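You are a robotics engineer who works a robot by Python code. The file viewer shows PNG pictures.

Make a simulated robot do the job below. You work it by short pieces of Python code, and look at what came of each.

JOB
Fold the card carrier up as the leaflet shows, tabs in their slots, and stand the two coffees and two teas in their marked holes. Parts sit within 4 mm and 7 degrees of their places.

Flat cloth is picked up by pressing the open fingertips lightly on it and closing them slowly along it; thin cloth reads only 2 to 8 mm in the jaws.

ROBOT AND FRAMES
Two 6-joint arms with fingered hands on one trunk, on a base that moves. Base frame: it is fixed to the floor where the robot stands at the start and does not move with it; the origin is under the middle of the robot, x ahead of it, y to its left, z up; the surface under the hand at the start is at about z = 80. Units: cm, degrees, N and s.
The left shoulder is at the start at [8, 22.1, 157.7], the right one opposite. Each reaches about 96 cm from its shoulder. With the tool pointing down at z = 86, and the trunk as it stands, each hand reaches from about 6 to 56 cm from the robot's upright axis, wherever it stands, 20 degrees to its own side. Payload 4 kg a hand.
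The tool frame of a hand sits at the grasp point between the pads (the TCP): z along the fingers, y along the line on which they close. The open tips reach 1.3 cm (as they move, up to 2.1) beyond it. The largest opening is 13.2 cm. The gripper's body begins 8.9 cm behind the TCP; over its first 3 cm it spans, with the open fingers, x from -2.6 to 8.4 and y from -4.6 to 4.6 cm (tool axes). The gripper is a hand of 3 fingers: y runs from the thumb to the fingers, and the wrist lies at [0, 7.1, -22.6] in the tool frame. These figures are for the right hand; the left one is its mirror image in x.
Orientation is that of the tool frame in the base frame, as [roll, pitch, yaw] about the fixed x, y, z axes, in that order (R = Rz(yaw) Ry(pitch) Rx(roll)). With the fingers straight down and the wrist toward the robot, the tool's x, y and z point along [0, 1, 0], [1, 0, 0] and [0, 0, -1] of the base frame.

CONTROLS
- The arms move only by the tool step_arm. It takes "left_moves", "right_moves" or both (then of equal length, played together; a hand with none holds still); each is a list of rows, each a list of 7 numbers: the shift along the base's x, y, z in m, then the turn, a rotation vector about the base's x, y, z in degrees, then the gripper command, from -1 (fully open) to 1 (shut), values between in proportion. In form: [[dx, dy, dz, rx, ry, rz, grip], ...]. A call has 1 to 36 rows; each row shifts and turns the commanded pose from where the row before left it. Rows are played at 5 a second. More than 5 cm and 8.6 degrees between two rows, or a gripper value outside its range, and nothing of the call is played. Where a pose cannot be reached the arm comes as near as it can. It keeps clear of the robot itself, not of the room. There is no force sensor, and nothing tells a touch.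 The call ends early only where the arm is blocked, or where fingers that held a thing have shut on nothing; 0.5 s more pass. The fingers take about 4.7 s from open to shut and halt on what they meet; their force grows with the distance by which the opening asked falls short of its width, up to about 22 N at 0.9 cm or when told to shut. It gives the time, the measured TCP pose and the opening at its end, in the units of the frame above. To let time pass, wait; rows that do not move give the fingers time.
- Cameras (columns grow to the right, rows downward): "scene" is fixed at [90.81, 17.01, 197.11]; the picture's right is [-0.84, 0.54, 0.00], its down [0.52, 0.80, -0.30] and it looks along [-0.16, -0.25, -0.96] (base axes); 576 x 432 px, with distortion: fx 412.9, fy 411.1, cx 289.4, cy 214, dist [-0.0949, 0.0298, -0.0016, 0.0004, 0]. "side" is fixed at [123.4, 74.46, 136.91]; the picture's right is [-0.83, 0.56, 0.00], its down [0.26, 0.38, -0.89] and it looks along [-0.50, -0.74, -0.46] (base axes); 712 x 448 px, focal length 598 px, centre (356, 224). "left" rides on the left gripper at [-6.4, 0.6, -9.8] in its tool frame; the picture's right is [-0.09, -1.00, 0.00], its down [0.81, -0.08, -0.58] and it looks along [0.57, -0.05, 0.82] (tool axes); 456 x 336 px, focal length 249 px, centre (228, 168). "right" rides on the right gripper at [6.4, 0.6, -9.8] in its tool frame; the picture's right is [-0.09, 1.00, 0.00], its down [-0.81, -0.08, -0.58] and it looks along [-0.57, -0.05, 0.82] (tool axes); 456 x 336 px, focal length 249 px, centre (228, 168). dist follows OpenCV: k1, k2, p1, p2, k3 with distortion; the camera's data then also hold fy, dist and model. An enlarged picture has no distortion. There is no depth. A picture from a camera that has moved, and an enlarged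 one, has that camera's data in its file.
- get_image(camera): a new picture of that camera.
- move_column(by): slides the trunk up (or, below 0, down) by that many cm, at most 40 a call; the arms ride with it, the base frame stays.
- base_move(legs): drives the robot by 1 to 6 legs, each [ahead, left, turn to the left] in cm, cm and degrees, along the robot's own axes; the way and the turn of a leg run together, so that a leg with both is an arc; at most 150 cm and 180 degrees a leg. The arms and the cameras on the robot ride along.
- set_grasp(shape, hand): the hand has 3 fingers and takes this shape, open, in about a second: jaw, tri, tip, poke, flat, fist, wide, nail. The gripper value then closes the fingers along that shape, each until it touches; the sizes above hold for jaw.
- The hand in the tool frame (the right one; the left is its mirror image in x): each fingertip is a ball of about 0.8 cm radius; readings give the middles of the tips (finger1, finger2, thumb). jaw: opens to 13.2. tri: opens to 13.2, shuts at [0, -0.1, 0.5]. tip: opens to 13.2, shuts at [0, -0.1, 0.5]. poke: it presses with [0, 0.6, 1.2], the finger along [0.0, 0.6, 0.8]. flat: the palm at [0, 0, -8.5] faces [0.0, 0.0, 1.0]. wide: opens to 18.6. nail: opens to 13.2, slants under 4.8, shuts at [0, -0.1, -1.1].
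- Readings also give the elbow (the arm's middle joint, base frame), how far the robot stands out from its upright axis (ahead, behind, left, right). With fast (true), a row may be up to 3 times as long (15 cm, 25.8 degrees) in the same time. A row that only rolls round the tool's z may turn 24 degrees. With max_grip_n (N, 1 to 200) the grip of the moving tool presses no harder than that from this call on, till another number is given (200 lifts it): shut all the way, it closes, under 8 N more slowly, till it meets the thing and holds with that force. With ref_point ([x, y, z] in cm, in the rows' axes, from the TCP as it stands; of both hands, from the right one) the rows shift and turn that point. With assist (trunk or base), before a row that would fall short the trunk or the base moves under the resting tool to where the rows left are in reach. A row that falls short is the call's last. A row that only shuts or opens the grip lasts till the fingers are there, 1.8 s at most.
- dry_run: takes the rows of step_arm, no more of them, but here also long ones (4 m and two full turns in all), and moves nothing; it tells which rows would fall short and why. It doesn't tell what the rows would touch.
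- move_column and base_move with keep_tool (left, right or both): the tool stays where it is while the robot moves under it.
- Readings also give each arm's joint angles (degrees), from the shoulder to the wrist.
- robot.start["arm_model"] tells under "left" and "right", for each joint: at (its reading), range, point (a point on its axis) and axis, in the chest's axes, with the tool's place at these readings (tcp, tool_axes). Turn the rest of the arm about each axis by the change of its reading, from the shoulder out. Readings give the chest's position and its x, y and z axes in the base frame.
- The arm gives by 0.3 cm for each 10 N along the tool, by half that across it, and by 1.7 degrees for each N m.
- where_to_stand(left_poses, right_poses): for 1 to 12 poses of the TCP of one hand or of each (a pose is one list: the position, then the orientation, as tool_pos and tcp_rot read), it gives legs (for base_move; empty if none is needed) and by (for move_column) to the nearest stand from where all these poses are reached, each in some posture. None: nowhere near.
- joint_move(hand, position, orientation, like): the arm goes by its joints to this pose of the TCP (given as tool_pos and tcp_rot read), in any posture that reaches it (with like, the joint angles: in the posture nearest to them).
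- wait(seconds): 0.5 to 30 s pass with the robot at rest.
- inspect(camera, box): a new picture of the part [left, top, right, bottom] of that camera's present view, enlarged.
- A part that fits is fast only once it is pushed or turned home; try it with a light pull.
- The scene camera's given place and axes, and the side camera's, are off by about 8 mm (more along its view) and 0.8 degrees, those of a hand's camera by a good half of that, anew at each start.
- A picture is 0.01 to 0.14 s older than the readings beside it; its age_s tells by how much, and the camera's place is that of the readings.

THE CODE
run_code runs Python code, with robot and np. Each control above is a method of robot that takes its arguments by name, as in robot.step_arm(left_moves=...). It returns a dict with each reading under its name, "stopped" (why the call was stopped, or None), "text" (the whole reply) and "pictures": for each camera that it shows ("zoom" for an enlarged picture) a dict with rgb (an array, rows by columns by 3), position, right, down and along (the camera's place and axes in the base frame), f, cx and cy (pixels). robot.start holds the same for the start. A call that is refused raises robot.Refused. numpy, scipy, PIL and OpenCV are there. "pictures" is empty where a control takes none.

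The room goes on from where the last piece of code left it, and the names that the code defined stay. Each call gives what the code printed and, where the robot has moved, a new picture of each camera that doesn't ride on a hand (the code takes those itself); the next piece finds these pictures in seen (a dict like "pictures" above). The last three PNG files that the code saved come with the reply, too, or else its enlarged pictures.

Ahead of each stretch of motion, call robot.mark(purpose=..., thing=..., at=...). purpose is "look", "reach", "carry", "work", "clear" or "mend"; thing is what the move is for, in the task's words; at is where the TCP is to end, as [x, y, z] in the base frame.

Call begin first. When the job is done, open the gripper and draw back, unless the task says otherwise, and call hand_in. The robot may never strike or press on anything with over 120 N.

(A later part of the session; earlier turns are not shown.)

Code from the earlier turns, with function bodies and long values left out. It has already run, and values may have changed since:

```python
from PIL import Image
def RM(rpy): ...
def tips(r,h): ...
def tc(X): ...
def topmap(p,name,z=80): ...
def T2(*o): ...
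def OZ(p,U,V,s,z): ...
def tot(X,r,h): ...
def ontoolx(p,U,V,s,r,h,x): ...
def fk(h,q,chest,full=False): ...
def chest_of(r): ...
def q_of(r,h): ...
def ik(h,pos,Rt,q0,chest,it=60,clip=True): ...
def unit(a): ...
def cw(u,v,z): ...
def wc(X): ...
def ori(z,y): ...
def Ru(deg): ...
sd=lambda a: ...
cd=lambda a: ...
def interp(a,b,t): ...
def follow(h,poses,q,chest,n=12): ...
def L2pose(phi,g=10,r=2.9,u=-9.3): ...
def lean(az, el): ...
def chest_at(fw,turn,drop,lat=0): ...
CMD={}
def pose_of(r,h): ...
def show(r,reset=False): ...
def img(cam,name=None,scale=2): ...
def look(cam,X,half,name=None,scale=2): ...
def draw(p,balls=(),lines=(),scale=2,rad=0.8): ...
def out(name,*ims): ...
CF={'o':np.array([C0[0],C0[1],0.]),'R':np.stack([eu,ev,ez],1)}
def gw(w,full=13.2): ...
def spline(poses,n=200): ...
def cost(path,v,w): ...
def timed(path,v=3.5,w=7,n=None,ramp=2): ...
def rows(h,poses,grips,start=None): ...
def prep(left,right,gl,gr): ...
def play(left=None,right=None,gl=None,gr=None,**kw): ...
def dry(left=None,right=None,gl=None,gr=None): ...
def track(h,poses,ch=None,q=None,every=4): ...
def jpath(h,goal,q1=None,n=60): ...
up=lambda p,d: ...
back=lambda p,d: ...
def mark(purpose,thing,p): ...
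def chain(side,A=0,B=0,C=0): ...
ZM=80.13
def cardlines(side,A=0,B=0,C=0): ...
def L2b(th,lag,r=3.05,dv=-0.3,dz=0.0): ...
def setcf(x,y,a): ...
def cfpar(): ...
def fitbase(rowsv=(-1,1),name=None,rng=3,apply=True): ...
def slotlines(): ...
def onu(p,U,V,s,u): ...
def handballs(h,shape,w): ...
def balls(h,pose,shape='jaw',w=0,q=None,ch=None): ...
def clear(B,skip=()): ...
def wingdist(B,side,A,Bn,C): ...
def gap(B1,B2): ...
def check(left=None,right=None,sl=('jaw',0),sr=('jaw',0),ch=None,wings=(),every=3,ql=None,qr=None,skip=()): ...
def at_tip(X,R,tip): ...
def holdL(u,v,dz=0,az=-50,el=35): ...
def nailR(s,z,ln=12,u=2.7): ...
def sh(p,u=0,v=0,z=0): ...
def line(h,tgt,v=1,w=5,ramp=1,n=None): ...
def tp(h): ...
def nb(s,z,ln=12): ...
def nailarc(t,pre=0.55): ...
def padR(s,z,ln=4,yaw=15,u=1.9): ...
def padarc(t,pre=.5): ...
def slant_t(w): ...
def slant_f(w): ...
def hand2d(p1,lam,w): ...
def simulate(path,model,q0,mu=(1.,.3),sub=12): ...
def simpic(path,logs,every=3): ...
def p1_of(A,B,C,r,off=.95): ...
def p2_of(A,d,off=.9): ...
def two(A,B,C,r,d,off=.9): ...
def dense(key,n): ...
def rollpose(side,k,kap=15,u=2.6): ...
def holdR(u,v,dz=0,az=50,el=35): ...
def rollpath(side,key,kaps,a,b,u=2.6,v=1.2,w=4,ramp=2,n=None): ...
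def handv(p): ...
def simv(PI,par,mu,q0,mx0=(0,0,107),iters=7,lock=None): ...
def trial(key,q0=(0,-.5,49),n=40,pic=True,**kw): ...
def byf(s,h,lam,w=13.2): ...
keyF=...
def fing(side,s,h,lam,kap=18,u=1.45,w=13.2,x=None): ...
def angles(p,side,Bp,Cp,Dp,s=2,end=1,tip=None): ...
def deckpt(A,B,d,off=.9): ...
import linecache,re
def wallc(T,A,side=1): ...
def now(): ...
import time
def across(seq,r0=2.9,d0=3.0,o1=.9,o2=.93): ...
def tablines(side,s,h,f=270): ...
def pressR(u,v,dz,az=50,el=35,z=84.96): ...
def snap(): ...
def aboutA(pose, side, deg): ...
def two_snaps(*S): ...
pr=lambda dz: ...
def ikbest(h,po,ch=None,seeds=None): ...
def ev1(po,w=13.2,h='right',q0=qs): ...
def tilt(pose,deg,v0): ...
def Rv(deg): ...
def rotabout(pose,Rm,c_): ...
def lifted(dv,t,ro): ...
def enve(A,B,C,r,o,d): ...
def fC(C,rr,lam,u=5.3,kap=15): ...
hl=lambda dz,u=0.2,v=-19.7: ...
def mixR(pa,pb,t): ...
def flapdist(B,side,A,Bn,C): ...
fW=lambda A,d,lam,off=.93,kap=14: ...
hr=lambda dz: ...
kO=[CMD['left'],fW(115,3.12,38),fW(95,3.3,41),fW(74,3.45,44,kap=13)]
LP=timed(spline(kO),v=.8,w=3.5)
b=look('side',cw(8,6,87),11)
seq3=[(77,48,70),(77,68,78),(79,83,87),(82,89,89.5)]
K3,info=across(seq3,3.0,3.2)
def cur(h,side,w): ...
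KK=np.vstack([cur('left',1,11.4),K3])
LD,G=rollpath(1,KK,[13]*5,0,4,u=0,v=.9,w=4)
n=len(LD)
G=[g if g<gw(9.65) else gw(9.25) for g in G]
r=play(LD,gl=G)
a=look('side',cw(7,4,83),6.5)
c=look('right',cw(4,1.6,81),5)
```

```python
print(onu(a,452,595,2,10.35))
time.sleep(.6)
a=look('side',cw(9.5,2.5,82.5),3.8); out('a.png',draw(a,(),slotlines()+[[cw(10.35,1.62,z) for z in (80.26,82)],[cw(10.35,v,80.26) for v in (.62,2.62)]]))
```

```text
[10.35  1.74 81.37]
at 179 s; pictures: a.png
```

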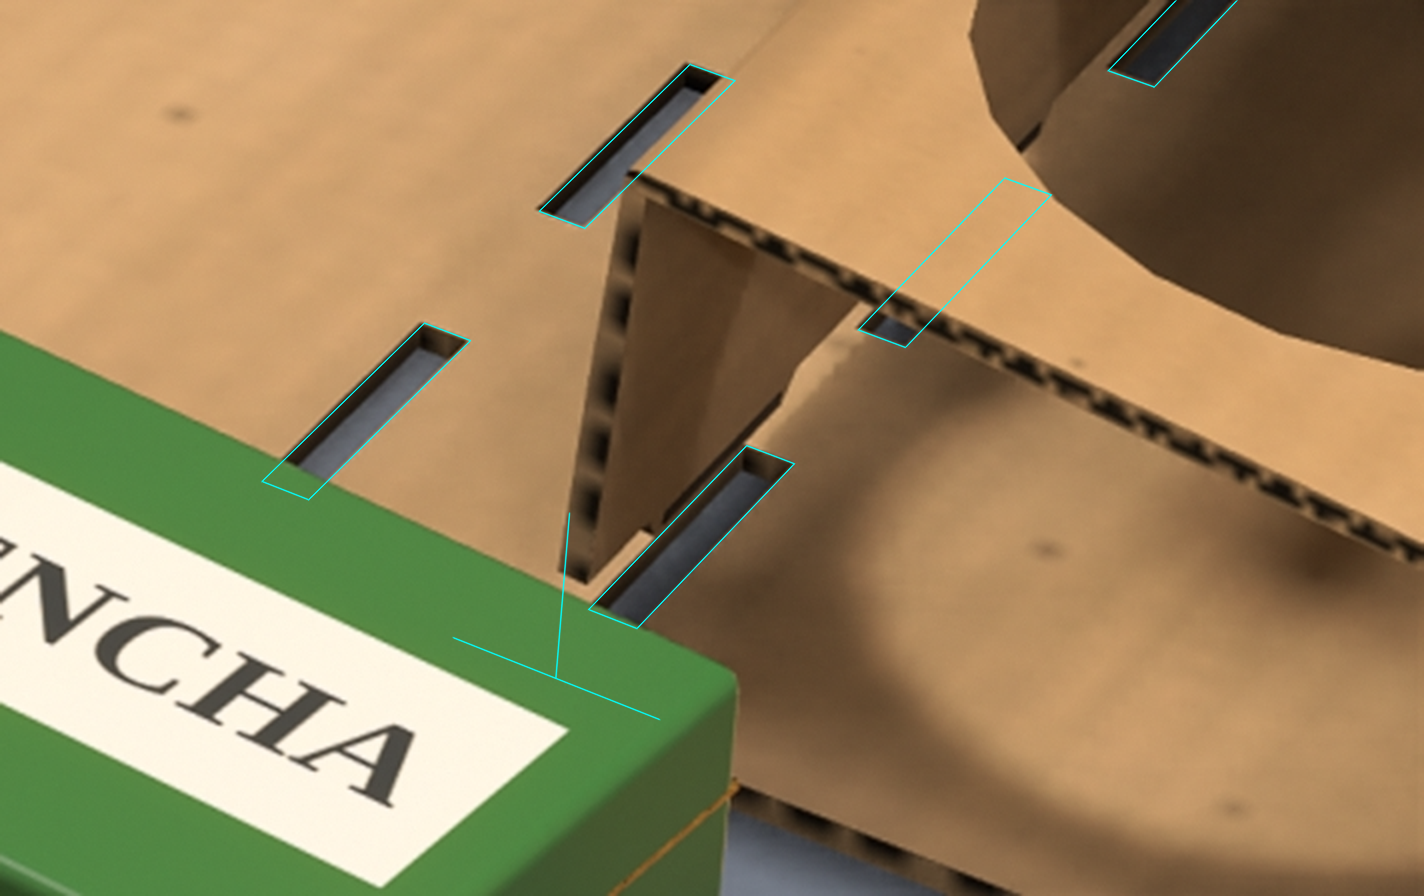

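```python
base_=CMD['left']
LP=[aboutA(base_,1,-d) for d in (1.2,3.2,5.2,6.8,8)]
mark('work','card carrier, left tabs',LP[-1])
r=play(LP)
a=look('side',cw(9.5,2.5,82.5),3.8); out('a.png',draw(a,(),[]))
c=look('right',cw(4,1.6,81),5); out('b.png',draw(c,(),[],2))
```

```text
t 180.6 stopped None chest [6.6, 2.44, 140.66] robot [6.77, 2.47, 19.8]
left uvz [-0.12  6.12 83.59] err [-0.03  0.04  0.12] rot [-0.21  0.16  0.21] w 9.24 q [-24.2   9.7  89.9  24.8 -76.7 108.3] tips [[-1.21, 5.44, 0.43], [1.28, 5.46, 0.48], [0.0, -5.57, 0.41]]
right uvz [  0.14 -13.6   86.49] err [ 0.   -0.07  0.68] rot [-1.5   0.4  -0.21] w 13.12 q [  22.5    8.4   79.5   79.1 -100.1   74.5] tips [[1.12, 7.45, 0.49], [-1.23, 7.4, 0.56], [-0.04, -7.48, 0.45]]
at 181 s; pictures: scene, side, a.png, b.png
```

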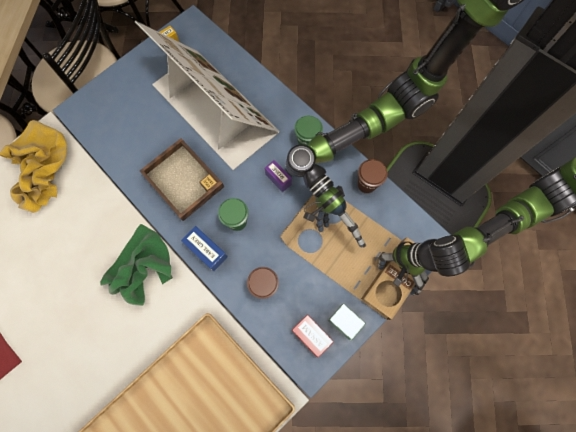

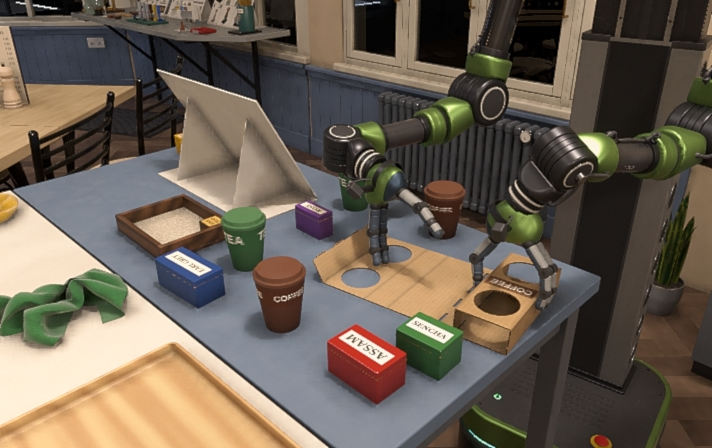

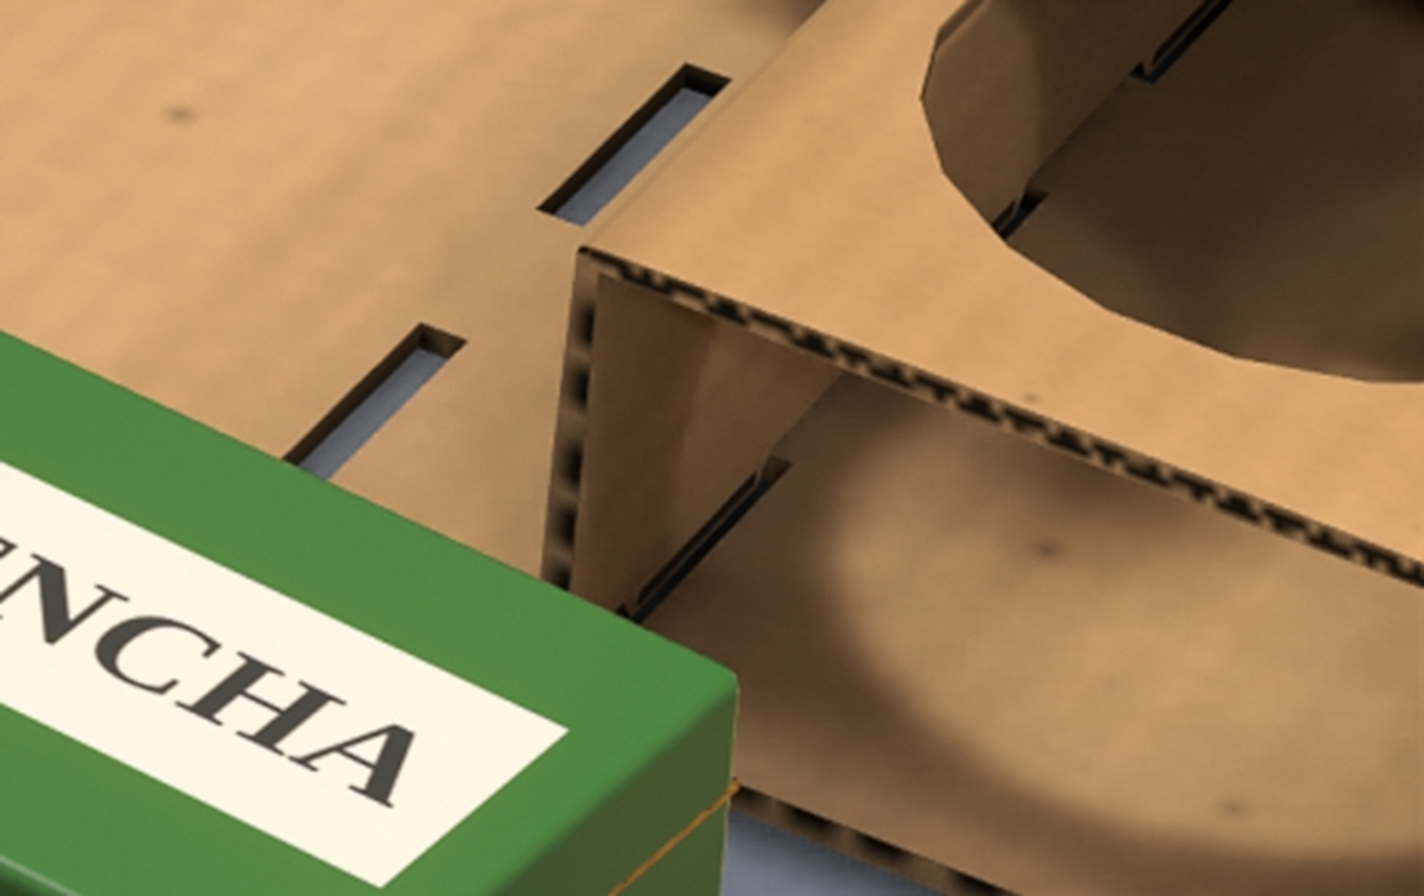

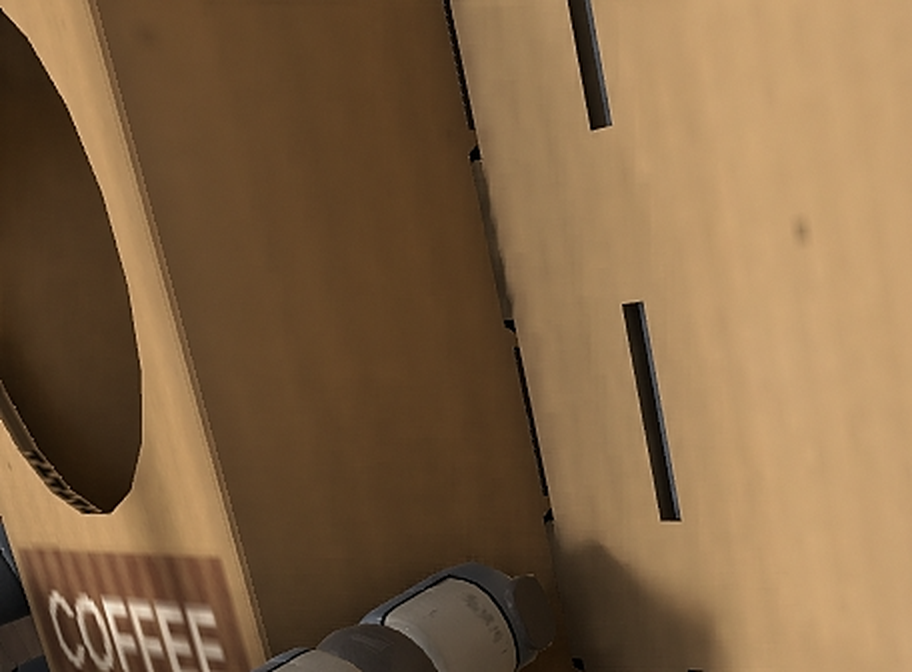

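```python
k=cur('left',1,9.25); print(k)
k2=rollpose(1,[k[0]-.03,k[1]-.55,k[2]-2.3,9.25],13,0)
mark('work','card carrier, left tabs',k2)
r=play(line('left',k2,n=3)+[k2])
a1=look('side',cw(9.5,2.5,82.5),3.8)
mark('clear','card carrier, left tube',k2)
r=play([k2]*3,gl=gw(10.6))
a2=look('side',cw(9.5,2.5,82.5),3.8); time.sleep(1); a3=look('side',cw(9.5,2.5,82.5),3.8); a4=look('side',cw(8,6,83),7)
Image.fromarray(np.vstack([np.hstack([a1['rgb'],a2['rgb']]),np.hstack([a3['rgb'],draw(a4,(),cardlines(1,90,90,90),1)])])).save('a.png')
c=look('right',cw(2,1.6,82),5); out('b.png',draw(c,(),[],2))
```

```text
[np.float64(0.6652112837783521), np.float64(2.153873310970013), np.float64(-8.50024921089814), 9.25]
t 181.6 stopped None chest [6.63, 2.44, 140.66] robot [6.77, 2.47, 19.8]
left uvz [-0.16  6.08 83.3 ] err [-0.08  0.09  0.17] rot [-0.07  0.07  0.17] w 9.27 q [-25.4  10.2  89.1  22.2 -76.8 109.3] tips [[-1.21, 5.44, 0.43], [1.2, 5.48, 0.6], [0.0, -5.57, 0.41]]
right uvz [  0.14 -13.6   86.46] err [ 0.   -0.07  0.65] rot [-1.31  0.37 -0.27] w 13.08 q [  22.5    8.4   79.5   79.2 -100.1   74.4] tips [[1.12, 7.45, 0.49], [-1.27, 7.3, 0.54], [-0.04, -7.48, 0.45]]
t 183.0 stopped None chest [6.63, 2.43, 140.66] robot [6.77, 2.47, 19.8]
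left uvz [-0.18  6.08 83.27] err [-0.1   0.09  0.14] rot [ 0.02 -0.04  0.29] w 10.57 q [-25.5  10.2  89.   22.1 -76.8 109.3] tips [[-1.15, 6.11, 0.63], [1.15, 6.06, 0.48], [-0.02, -6.21, 0.43]]
right uvz [  0.13 -13.58  86.48] err [-0.01 -0.06  0.67] rot [-1.31  0.37 -0.27] w 13.13 q [  22.5    8.4   79.5   79.2 -100.1   74.4] tips [[1.12, 7.45, 0.49], [-1.27, 7.3, 0.54], [-0.04, -7.48, 0.45]]
at 183 s; pictures: scene, side, a.png, b.png
```

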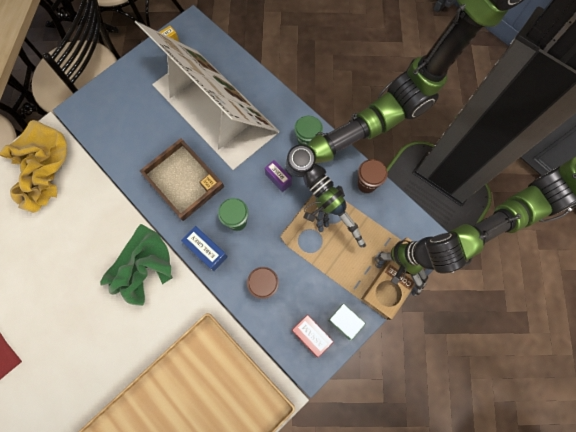

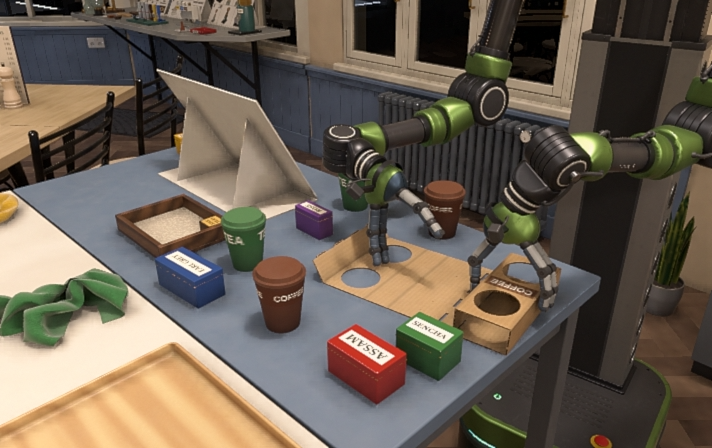

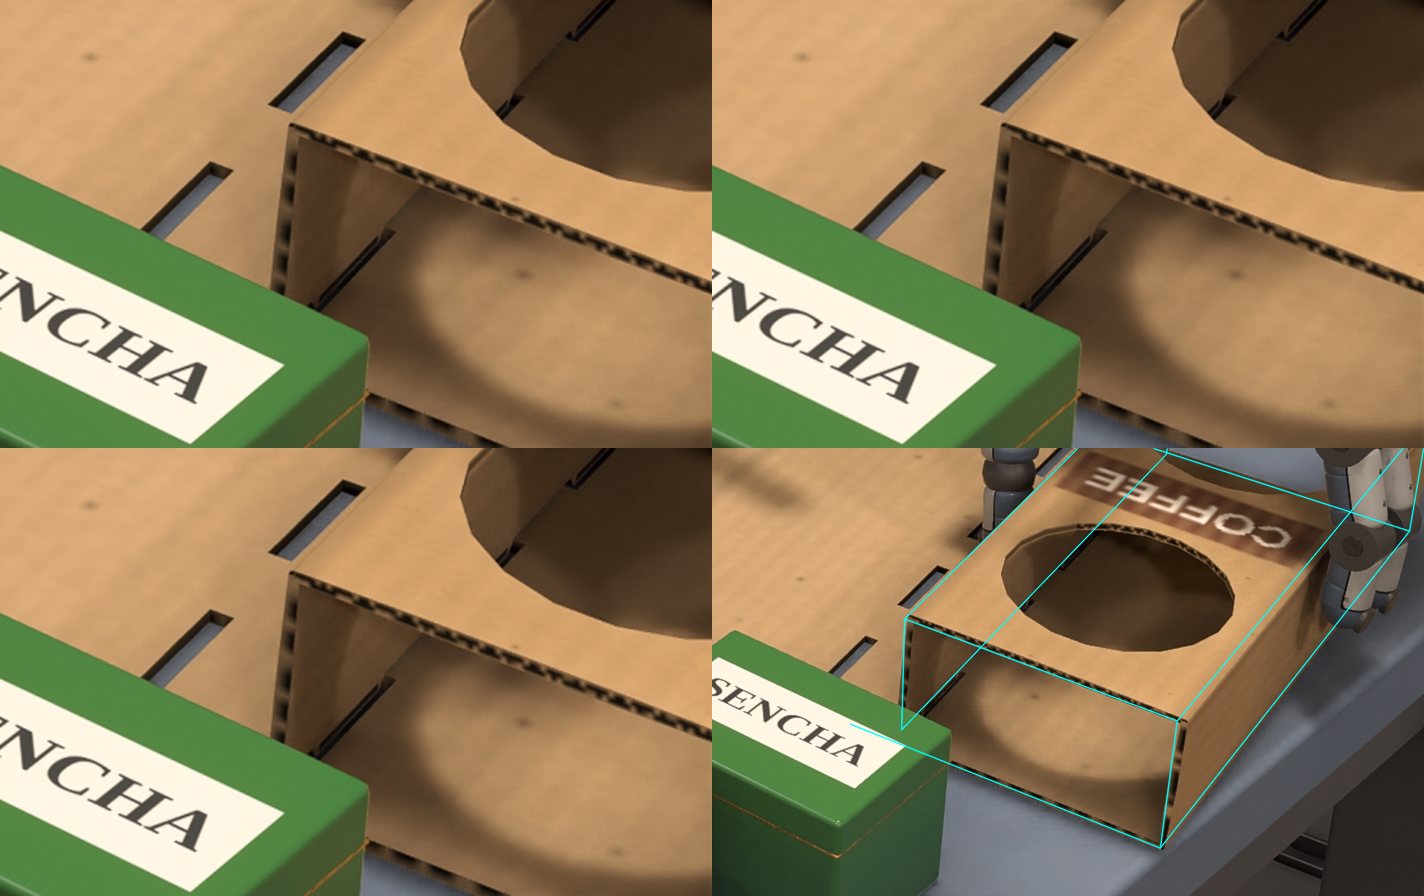

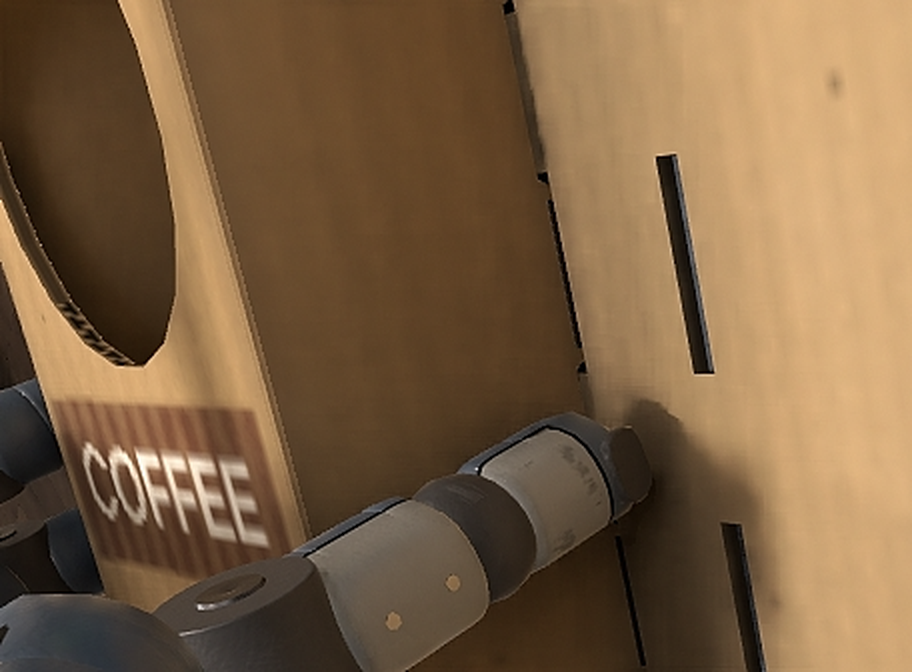

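```python
ch=chest_of(r)
ht=lambda dz,v=6.0:rollpose(1,[v,4.83+.98+dz,0,10.6],13,0)
k=cur('left',1,10.6); print(k)
LP=timed(spline([CMD['left'],rollpose(1,[k[0]-.05,3.6,-8,10.6],13,0),rollpose(1,[.4,6.3,-5,10.6],13,0),rollpose(1,[3,7.1,-2,10.6],13,0),ht(.7,5.6),ht(.2)]),v=1.1,w=4)
RP=timed(spline([CMD['right'],fing(-1,19.2,2.2,40,15,u=-.9),fing(-1,22.5,5.0,41,15,u=-.9),fing(-1,26.5,5.8,42,15,u=-.9),fing(-1,28.6,4.0,43,15,u=-.8),fing(-1,*p1_of(0,0,54,3.7,1.1),44,15,u=-.7)]),v=1.3,w=4)
print(len(LP),len(RP))
n=max(len(LP)+3,len(RP)); LP=LP+[ht(-.25),ht(-.7),ht(-1.0)]; LP+=LP[-1:]*(n-len(LP)); RP+=RP[-1:]*(n-len(RP))
q=check(LP,RP,sl=('jaw',10.6),sr=('jaw',13.2),wings=[(1,89,90,90),(-1,0,0,54)],every=2)
try: print(keyF and [wc(p_[0]) for p_ in keyF])
except Exception as e: print(e)
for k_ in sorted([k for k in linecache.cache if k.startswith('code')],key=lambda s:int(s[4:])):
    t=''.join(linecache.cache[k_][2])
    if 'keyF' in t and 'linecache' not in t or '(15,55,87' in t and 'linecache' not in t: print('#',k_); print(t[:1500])
```

```text
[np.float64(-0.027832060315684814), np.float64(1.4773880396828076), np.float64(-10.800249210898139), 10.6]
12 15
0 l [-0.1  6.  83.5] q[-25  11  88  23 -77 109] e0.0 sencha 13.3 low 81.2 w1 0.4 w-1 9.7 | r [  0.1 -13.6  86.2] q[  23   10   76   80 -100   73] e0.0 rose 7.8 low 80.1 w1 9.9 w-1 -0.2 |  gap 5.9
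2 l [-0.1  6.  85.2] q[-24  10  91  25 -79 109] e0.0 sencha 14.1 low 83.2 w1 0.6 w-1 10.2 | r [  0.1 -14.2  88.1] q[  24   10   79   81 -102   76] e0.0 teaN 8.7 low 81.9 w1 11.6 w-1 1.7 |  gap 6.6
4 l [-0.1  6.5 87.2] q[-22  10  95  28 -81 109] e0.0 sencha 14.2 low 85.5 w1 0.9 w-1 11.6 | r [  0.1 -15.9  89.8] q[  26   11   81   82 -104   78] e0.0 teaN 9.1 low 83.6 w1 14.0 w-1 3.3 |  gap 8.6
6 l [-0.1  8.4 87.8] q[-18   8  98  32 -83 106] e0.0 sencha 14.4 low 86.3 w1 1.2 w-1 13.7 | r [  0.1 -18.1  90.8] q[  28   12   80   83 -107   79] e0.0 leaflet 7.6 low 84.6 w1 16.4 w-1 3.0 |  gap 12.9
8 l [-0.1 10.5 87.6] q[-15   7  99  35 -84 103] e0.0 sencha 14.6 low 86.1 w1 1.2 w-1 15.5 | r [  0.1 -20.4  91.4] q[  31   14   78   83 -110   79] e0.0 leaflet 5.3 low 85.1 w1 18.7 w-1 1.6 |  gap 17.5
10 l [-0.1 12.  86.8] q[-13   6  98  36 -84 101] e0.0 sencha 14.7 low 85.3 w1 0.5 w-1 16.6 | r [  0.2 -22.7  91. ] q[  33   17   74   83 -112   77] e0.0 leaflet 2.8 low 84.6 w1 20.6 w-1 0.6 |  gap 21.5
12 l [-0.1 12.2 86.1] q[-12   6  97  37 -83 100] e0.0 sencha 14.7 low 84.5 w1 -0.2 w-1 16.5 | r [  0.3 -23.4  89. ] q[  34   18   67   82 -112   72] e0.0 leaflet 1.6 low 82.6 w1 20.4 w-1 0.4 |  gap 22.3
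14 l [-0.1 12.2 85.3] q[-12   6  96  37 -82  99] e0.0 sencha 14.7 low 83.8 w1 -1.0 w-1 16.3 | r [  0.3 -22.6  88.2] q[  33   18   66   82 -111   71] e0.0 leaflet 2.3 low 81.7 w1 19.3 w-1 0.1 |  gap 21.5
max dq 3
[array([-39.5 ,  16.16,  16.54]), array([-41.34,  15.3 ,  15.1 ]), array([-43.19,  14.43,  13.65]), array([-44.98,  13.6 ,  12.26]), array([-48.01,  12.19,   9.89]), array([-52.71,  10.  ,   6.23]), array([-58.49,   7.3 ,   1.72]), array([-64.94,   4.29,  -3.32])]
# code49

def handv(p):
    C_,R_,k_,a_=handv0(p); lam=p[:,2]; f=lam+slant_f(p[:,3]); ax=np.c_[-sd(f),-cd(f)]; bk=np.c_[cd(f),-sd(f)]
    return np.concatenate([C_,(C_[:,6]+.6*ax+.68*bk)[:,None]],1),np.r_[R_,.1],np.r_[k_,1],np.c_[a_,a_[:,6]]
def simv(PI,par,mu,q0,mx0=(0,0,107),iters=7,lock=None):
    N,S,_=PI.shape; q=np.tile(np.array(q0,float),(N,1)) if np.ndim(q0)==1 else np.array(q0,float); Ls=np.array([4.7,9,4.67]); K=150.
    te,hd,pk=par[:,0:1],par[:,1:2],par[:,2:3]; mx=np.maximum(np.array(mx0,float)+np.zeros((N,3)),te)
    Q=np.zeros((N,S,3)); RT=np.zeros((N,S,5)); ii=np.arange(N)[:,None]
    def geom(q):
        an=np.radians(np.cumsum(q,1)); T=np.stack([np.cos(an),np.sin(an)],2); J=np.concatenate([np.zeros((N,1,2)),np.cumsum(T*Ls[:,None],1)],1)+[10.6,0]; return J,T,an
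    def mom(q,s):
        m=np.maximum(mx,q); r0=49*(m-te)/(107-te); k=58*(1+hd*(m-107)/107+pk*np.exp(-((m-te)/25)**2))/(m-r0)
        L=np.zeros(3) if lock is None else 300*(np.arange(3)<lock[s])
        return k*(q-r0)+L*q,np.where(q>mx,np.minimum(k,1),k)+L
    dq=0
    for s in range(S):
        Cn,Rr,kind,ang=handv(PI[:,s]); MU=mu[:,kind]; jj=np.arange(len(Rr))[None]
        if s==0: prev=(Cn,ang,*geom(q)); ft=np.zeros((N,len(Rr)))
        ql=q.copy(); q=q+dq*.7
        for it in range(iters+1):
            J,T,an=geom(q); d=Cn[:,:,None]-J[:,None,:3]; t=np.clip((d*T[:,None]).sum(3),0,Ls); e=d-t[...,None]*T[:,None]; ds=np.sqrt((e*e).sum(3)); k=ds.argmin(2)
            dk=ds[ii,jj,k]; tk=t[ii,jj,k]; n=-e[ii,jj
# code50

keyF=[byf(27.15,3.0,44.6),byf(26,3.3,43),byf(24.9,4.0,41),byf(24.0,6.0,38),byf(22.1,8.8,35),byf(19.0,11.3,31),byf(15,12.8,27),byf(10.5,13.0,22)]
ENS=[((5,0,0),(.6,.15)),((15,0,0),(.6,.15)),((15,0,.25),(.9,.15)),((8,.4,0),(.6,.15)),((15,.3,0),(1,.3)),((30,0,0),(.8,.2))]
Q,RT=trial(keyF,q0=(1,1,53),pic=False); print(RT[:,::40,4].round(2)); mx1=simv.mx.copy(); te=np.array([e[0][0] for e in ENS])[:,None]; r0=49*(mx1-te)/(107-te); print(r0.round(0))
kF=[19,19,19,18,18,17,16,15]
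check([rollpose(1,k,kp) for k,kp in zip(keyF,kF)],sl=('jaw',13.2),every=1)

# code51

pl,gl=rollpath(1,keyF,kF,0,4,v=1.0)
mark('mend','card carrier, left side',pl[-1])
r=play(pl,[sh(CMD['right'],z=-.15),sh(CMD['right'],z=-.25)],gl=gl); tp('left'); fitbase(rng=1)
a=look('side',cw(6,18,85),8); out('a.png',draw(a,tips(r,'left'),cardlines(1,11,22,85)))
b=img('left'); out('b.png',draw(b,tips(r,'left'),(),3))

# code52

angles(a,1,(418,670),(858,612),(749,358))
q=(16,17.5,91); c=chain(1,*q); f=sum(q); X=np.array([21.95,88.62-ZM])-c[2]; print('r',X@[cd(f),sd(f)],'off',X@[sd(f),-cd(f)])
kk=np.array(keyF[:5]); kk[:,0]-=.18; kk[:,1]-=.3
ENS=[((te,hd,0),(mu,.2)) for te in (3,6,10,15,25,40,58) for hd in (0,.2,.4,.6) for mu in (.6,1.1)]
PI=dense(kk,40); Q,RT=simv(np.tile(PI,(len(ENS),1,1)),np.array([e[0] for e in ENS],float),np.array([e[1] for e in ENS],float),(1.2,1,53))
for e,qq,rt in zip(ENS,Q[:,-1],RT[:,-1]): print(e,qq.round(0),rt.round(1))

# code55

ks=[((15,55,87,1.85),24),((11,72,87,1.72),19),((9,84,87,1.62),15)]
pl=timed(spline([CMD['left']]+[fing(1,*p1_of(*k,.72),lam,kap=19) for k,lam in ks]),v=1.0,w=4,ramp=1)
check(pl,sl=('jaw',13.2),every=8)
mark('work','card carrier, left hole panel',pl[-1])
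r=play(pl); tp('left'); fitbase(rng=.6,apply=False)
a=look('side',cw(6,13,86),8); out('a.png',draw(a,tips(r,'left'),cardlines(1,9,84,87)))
at 183 s; pictures: none, as the robot has not moved
```

```python
RP=timed(spline([CMD['right'],fing(-1,19.2,2.2,40,15,u=-.9),fing(-1,22.5,5.0,39,15,u=-.9),fing(-1,26.6,6.0,39,15,u=-.9),fing(-1,28.7,3.9,40,15,u=-.8),fing(-1,*p1_of(0,0,54,3.2,1.1),44,15,u=-.7)]),v=1.3,w=4,n=15)
mark('work','card carrier, left tabs',LP[-1])
r=play(LP,RP)
a1=look('side',cw(9.5,2.5,82.5),3.8); a4=look('side',cw(8,6,83),7); a2=look('side',cw(5,-24,83),7)
Image.fromarray(np.vstack([np.hstack([a3['rgb'],a1['rgb']]),np.hstack([draw(a2,tips(r,'right'),cardlines(-1,0,0,54),1),draw(a4,(),cardlines(1,90,90,90),1)])])).save('a.png')
print(wc(tips(r,'left')),wc(tips(r,'right')))
```

```text
t 187.2 stopped None chest [6.68, 2.32, 140.74] robot [6.77, 2.47, 19.8]
left uvz [ 0.01 11.94 86.06] err [ 0.1  -0.26  0.75] rot [-1.46 -0.   -0.03] w 10.69 q [-11.7   5.1  98.3  38.1 -82.4  99.4] tips [[-1.15, 6.11, 0.63], [1.15, 6.06, 0.48], [-0.01, -6.33, 0.36]]
right uvz [  0.21 -22.26  87.72] err [-0.12  0.02 -0.08] rot [-0.01 -0.07  0.05] w 13.12 q [  33.3   16.9   67.    82.3 -111.4   70.6] tips [[1.12, 7.45, 0.49], [-1.24, 7.33, 0.55], [-0.04, -7.48, 0.45]]
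[[ 1.28 18.03 85.55]
 [-1.   17.98 85.18]
 [ 0.1   5.6  85.87]] [[  1.43 -27.49  82.41]
 [ -0.84 -26.95  82.01]
 [  0.28 -16.57  92.6 ]]
at 187 s; pictures: scene, side, a.png
```

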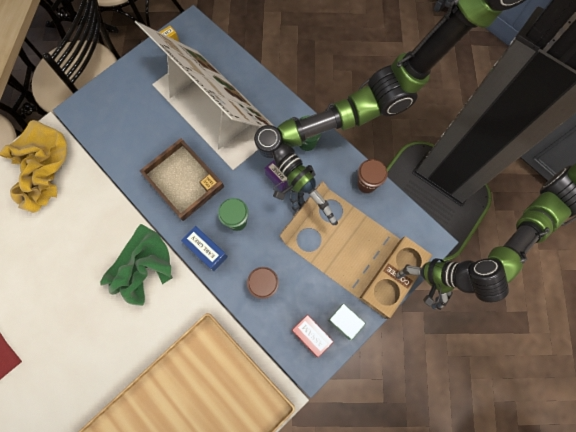

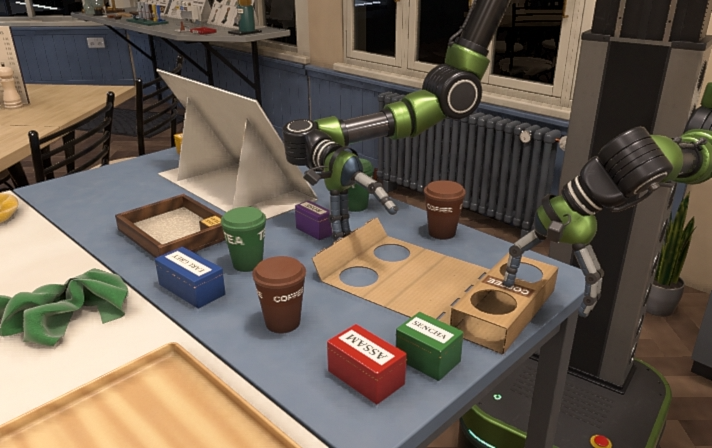

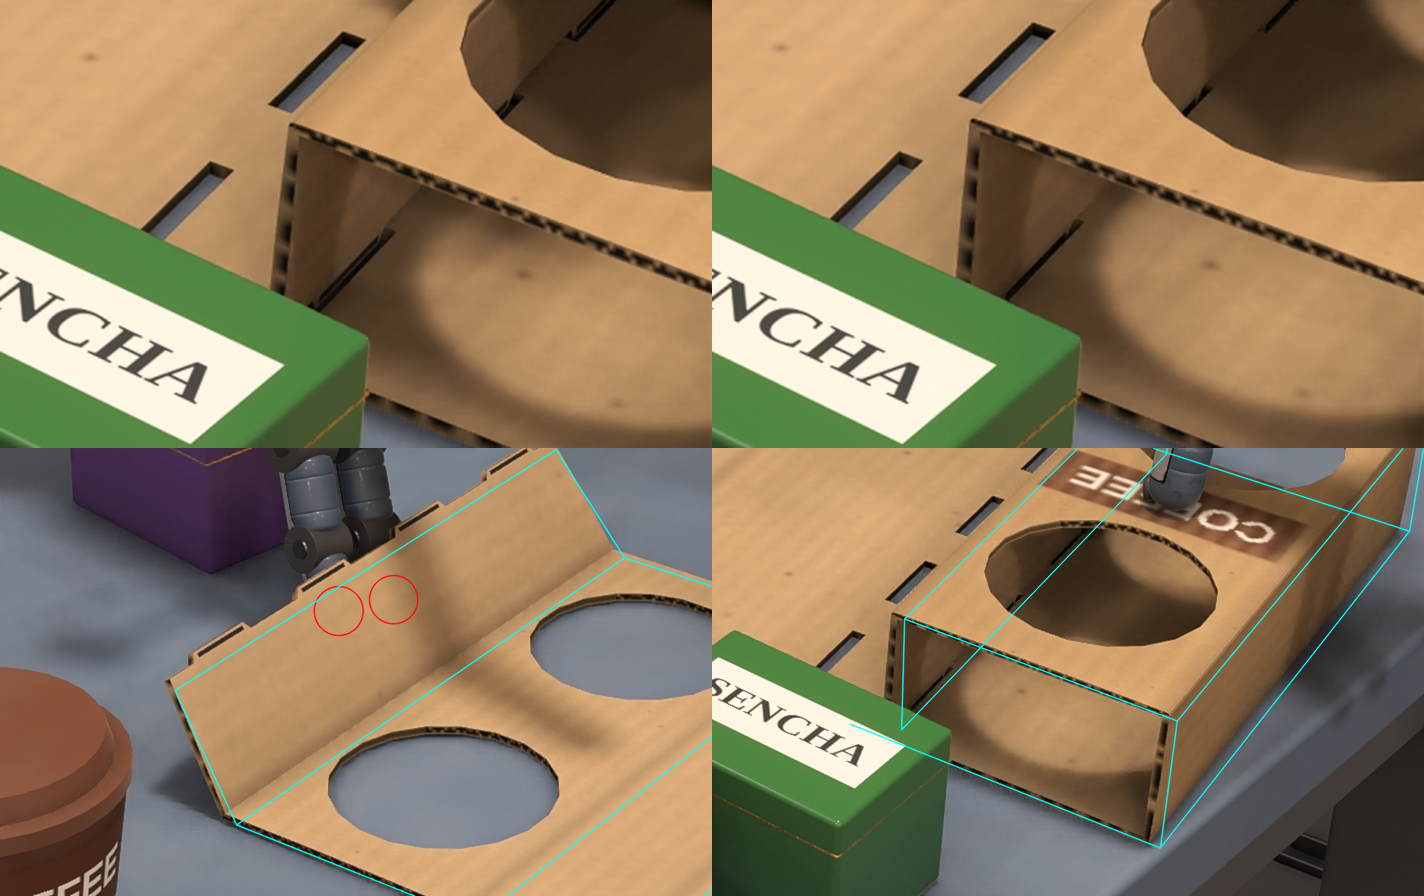

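```python
fitbase(rowsv=(-1,),rng=1)
fF=lambda A,B,C,rr,lam,kap=17,off=.78:fing(-1,*p1_of(A,B,C,rr,off),lam,kap,u=-.7)
kB=[CMD['right'],fF(3,2,64,3.0,43,15,.88),fF(10,6,78,2.75,41,15),fF(15,18,84,2.5,37,16),fF(15,36,85,2.3,32),fF(14,55,86,2.15,26),fF(11,72,87,2.05,21),fF(9,85,87,1.95,17)]
RP1=timed(spline(kB[:5]),v=.9,w=4); RP2=timed(spline(kB[4:]),v=1,w=4); print(len(RP1),len(RP2))
check(None,RP1+RP2,sl=('jaw',10.6),sr=('jaw',13.2),every=4)
mark('work','card carrier, right hole panel',kB[-1])
r=play(None,RP1)
a=look('side',cw(6,-16,86),11); out('a.png',draw(a,tips(r,'right'),cardlines(-1,15,36,85)))
```

```text
base [59.35 14.39 20.01] change [ 0.17 -0.47  0.01] score -0.96
15 11
0 r [  0.3 -21.7  88.1] q[  33   18   66   82 -111   71] e0.0 leaflet 2.7 low 81.6 |  gap 21.1
4 r [  0.3 -20.2  90.8] q[  31   15   76   83 -110   77] e0.0 leaflet 4.9 low 84.5 |  gap 19.9
8 r [  0.3 -17.7  93.3] q[  28   12   86   82 -107   83] e0.0 leaflet 8.6 low 87.3 |  gap 18.0
12 r [  0.3 -14.7  94.9] q[  23    9   95   78 -103   87] e0.0 cofN 12.7 low 89.4 |  gap 15.4
16 r [  0.3 -12.9  95.2] q[  20    7   99   74 -101   89] e0.0 cofN 12.7 low 90.0 |  gap 13.7
20 r [ 0.3 -9.2 95. ] q[ 12   6 104  66 -97  92] e0.0 cofN 12.8 low 90.5 |  gap 9.8
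24 r [ 0.3 -6.1 93.7] q[  5   5 106  58 -93  94] e0.0 cofN 12.7 low 89.9 |  gap 6.0
25 r [ 0.3 -5.8 93.6] q[  5   4 106  58 -92  94] e0.0 cofN 12.7 low 89.8 |  gap 5.6
max dq 3
t 190.8 stopped None chest [6.68, 2.31, 140.74] robot [6.77, 2.47, 19.8]
left uvz [ 0.01 12.41 86.05] err [ 0.09 -0.3   0.74] rot [-1.46 -0.   -0.03] w 10.6 q [-11.7   5.1  98.2  38.  -82.4  99.5] tips [[-1.15, 6.11, 0.63], [1.15, 6.06, 0.48], [0.0, -6.17, 0.39]]
right uvz [  0.3  -13.78  95.2 ] err [0.   0.05 0.07] rot [-0.18 -0.12  0.35] w 13.11 q [  21.7    7.3   98.7   76.2 -102.6   88.1] tips [[1.12, 7.45, 0.49], [-1.16, 7.32, 0.47], [-0.04, -7.48, 0.45]]
at 191 s; pictures: scene, side, a.png
```

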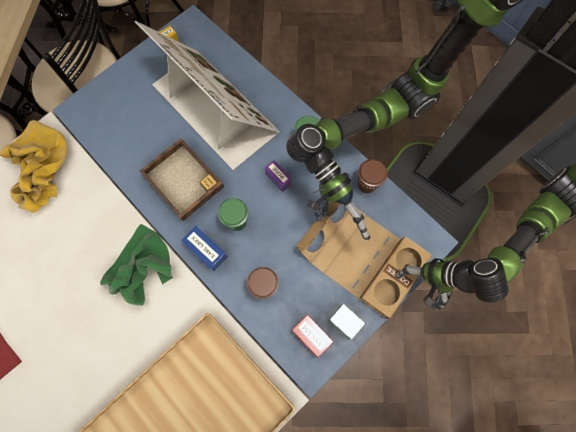

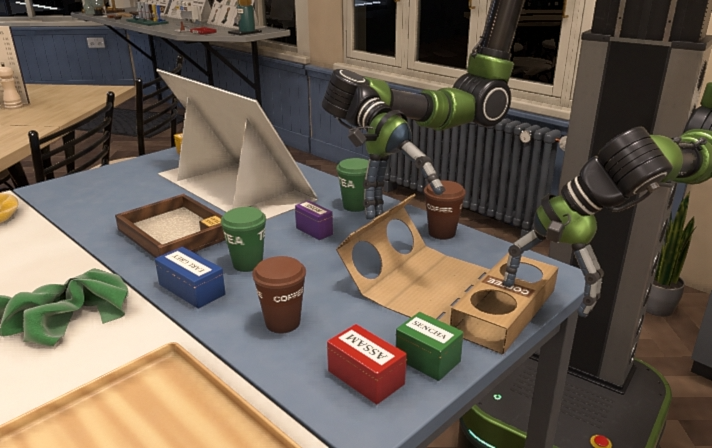

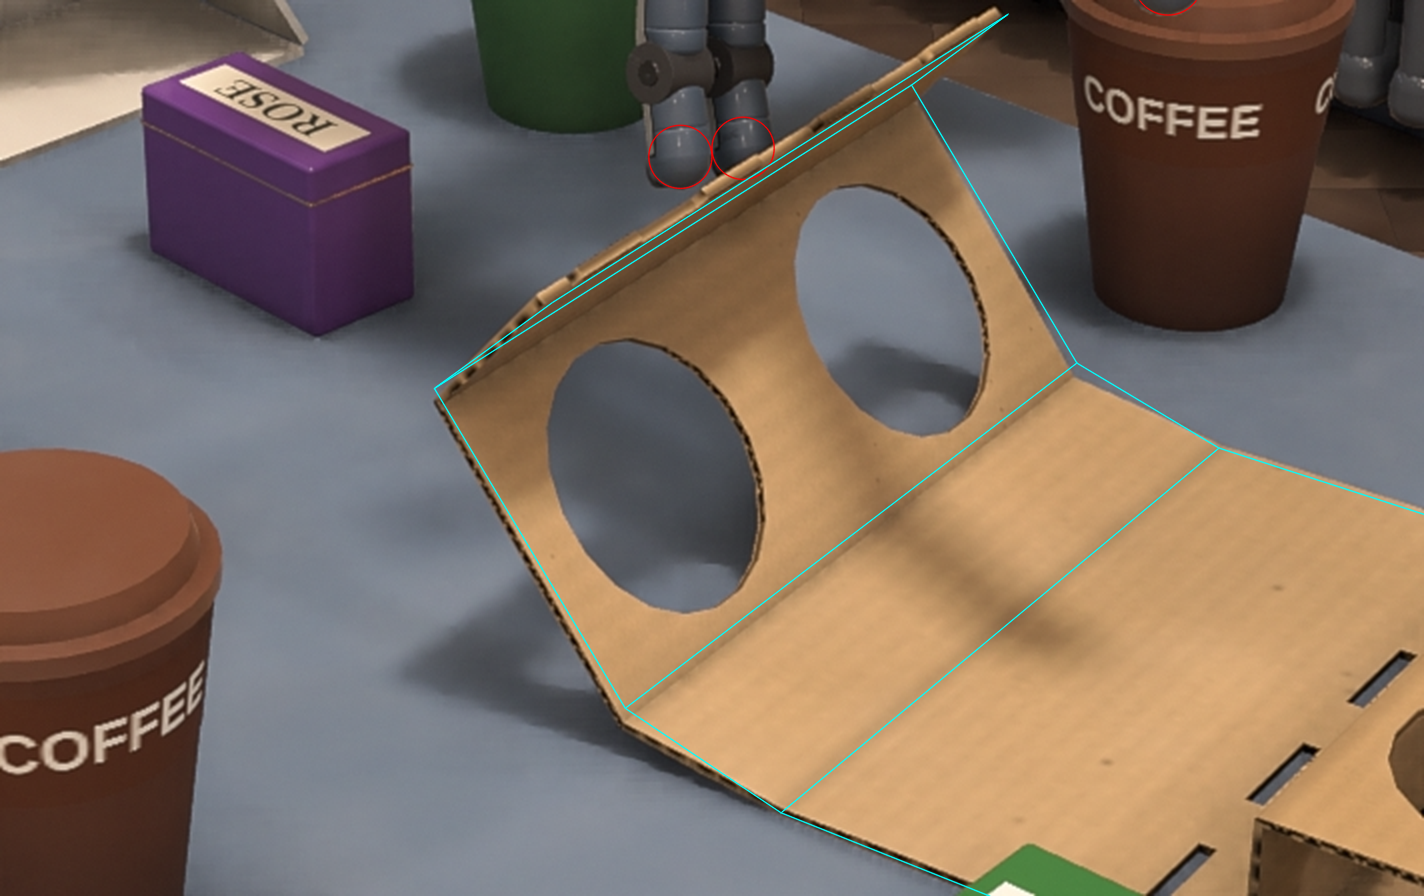

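```python
angles(a,-1,(622,722),(438,402),(540,302),tip=tips(r,'right')[1])
kB2=[CMD['right'],fF(10,59,83,2.15,26),fF(8,75,85,2.05,21),fF(6,88,86,1.95,17)]
RP2=timed(spline(kB2),v=1,w=4)
r=play(None,RP2)
a=look('side',cw(6,-12,86),11); out('a.png',draw(a,tips(r,'right'),cardlines(-1,6,88,86)))
```

```text
[array([-15.22,  80.9 ]), array([-20.69,  87.98]), array([-17.92,  91.35])] len [4.69 8.95 4.36] abs [  9.41  52.37 129.4 ] rel [ 9.41 42.95 77.04]
r 2.77 off 0.86
  mu 0 B/C 1.73 A/C 0.88;  mu 0.1 B/C 2.05 A/C 1.34;  mu 0.2 B/C 2.36 A/C 1.81;  mu 0.3 B/C 2.68 A/C 2.27;  mu 0.4 B/C 3.00 A/C 2.74;  mu 0.5 B/C 3.31 A/C 3.20;t 193.6 stopped None chest [6.67, 2.29, 140.65] robot [6.77, 2.47, 19.8]
left uvz [ 0.01 12.41 86.07] err [ 0.09 -0.29  0.76] rot [-1.46 -0.1  -0.03] w 10.69 q [-11.8   5.1  98.1  38.1 -82.3  99.5] tips [[-1.15, 6.11, 0.63], [1.15, 6.06, 0.48], [0.0, -6.17, 0.39]]
right uvz [ 0.29 -5.78 93.51] err [-0.01  0.07  0.17] rot [-0.41  0.07  0.18] w 13.12 q [  4.6   3.8 107.2  57.3 -92.6  93.9] tips [[1.12, 7.45, 0.49], [-1.17, 7.5, 0.51], [-0.04, -7.48, 0.45]]
at 194 s; pictures: scene, side, a.png
```

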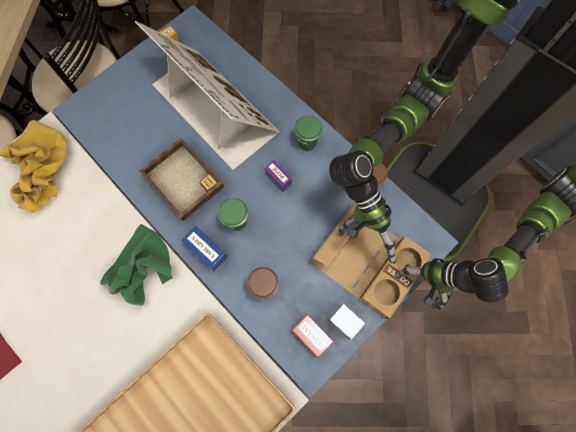

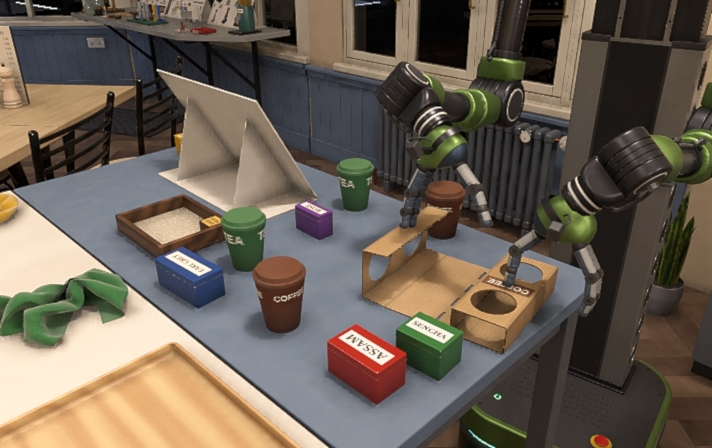

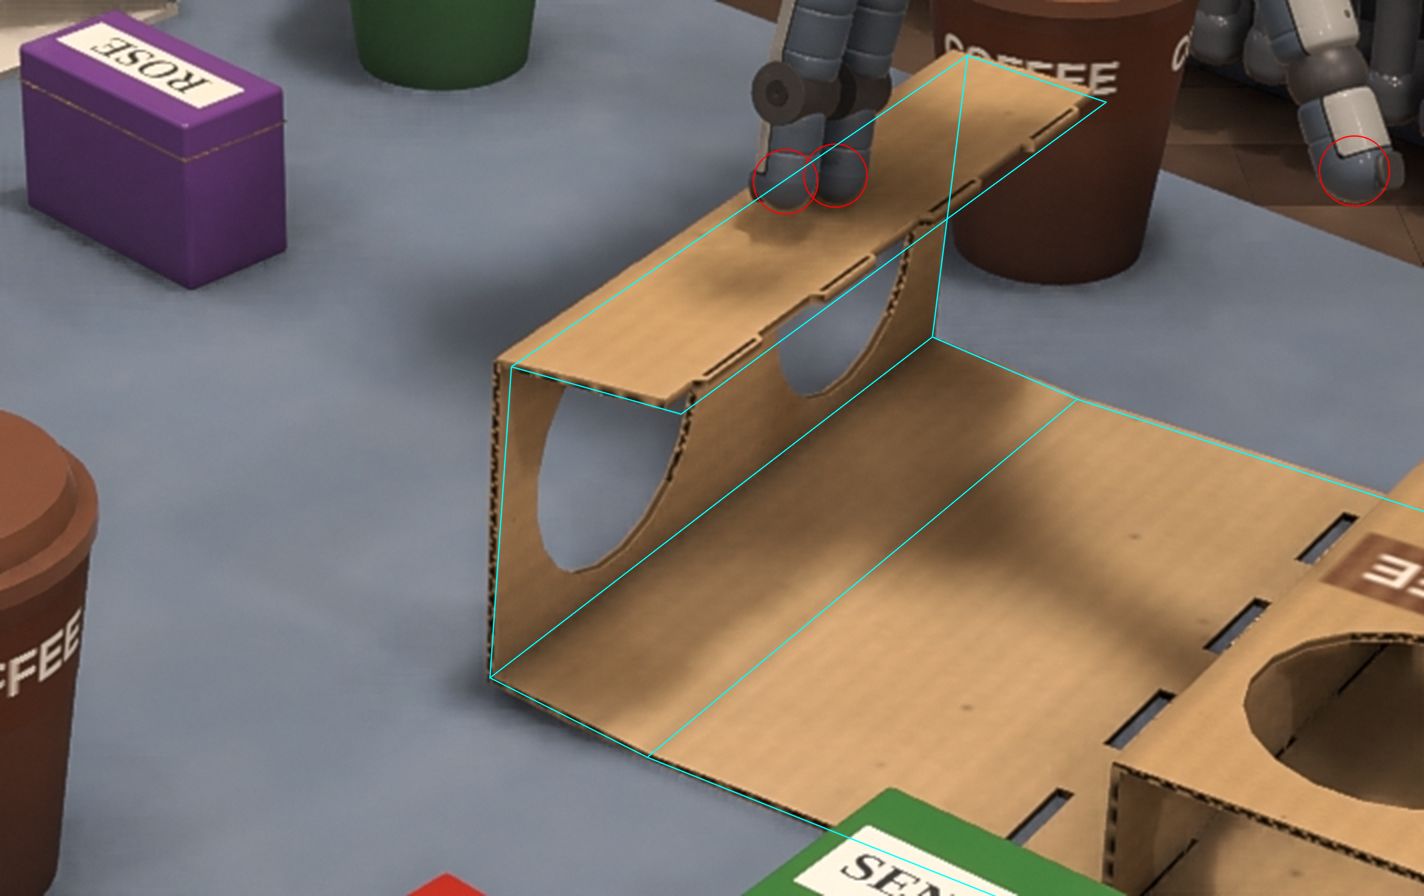

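```python
WR=(-1,3,41,54)
for lam in (55,60,64,68):
    o=[]
    for kap in (10,15,20,25):
        po=fing(-1,*deckpt(3,41,3.0,1.0),lam,kap,u=-.6); e,q5,k,cl=ev1(po); B=balls('right',po,'jaw',13.2)
        o.append(f"k{kap} e{e:.1f} q{q5:.0f} {k} {cl:.1f} w {wingdist(B,*WR).min():.1f}")
    print(lam,' | '.join(o))
fD=lambda A,B,d,lam,kap=18,off=.9:fing(-1,*deckpt(A,B,d,off),lam,kap,u=-.6)
kR=[CMD['right'],fF(4,68,73,2.3,24),fF(3,52,61,2.5,33,off=.9),fF(3,41,54,2.0,42,off=1.2),fD(3,41,9.0,50,18,1.6),fD(3,41,6,57,18,1.4),fD(3,41,3.0,61,18,1.0)]
RP1=timed(spline(kR),v=1.3,w=5); print(len(RP1))
check(None,RP1,sl=('jaw',10.6),sr=('jaw',13.2),wings=[WR],every=2);
```

```text
55 k10 e0.0 q-110 rose 4.5 w -0.7 | k15 e0.0 q-107 rose 4.3 w -0.8 | k20 e0.0 q-104 teaN 3.6 w -0.9 | k25 e0.0 q-101 teaN 2.6 w -1.1
60 k10 e0.0 q-112 rose 2.8 w -0.3 | k15 e0.0 q-109 rose 2.7 w -0.3 | k20 e0.0 q-106 teaN 2.4 w -0.5 | k25 e0.0 q-103 teaN 1.3 w -0.7
64 k10 e0.0 q-114 rose 1.4 w 0.1 | k15 e0.0 q-111 rose 1.3 w 0.0 | k20 e0.0 q-108 rose 1.2 w -0.1 | k25 e0.0 q-105 teaN 0.3 w -0.4
68 k10 e0.9 q-115 rose -0.0 w 0.1 | k15 e0.0 q-113 rose -0.1 w 0.1 | k20 e0.0 q-110 rose -0.2 w 0.1 | k25 e0.0 q-107 teaN -0.5 w -0.0
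18
0 r [ 0.3 -6.2 93.5] q[  5   5 106  58 -93  93] e0.0 cofN 12.6 low 89.7 w-1 6.6 |  gap 6.0
2 r [ 0.3 -8.2 94.3] q[  9   5 105  62 -95  92] e0.0 cofN 12.7 low 90.1 w-1 4.9 |  gap 8.2
4 r [  0.3 -10.6  94.8] q[ 15   6 103  68 -98  91] e0.0 cofN 12.7 low 90.2 w-1 2.7 |  gap 10.9
6 r [  0.3 -13.   95.1] q[  20    7   99   74 -101   89] e0.0 cofN 12.7 low 89.9 w-1 0.5 |  gap 13.7
8 r [  0.3 -15.5  95. ] q[  24    9   94   80 -104   87] e0.0 leaflet 12.0 low 89.3 w-1 -0.7 |  gap 16.5
10 r [  0.3 -17.8  94.2] q[  29   12   85   86 -107   83] e0.0 leaflet 7.7 low 87.8 w-1 0.3 |  gap 19.0
12 r [  0.4 -18.7  92. ] q[  31   13   75   90 -108   77] e0.0 leaflet 5.1 low 85.0 w-1 0.5 |  gap 19.7
14 r [  0.4 -17.2  90.2] q[  31   14   66   96 -108   73] e0.0 teaN 4.3 low 82.7 w-1 0.3 |  gap 18.7
16 r [  0.4 -15.6  88.9] q[  29   15   61   98 -108   69] e0.0 rose 2.7 low 81.2 w-1 -0.2 |  gap 17.2
17 r [  0.4 -15.3  88.6] q[  29   15   60   98 -107   69] e0.0 rose 2.2 low 81.0 w-1 -0.3 |  gap 16.9
max dq 6
at 194 s; pictures: none, as the robot has not moved
```

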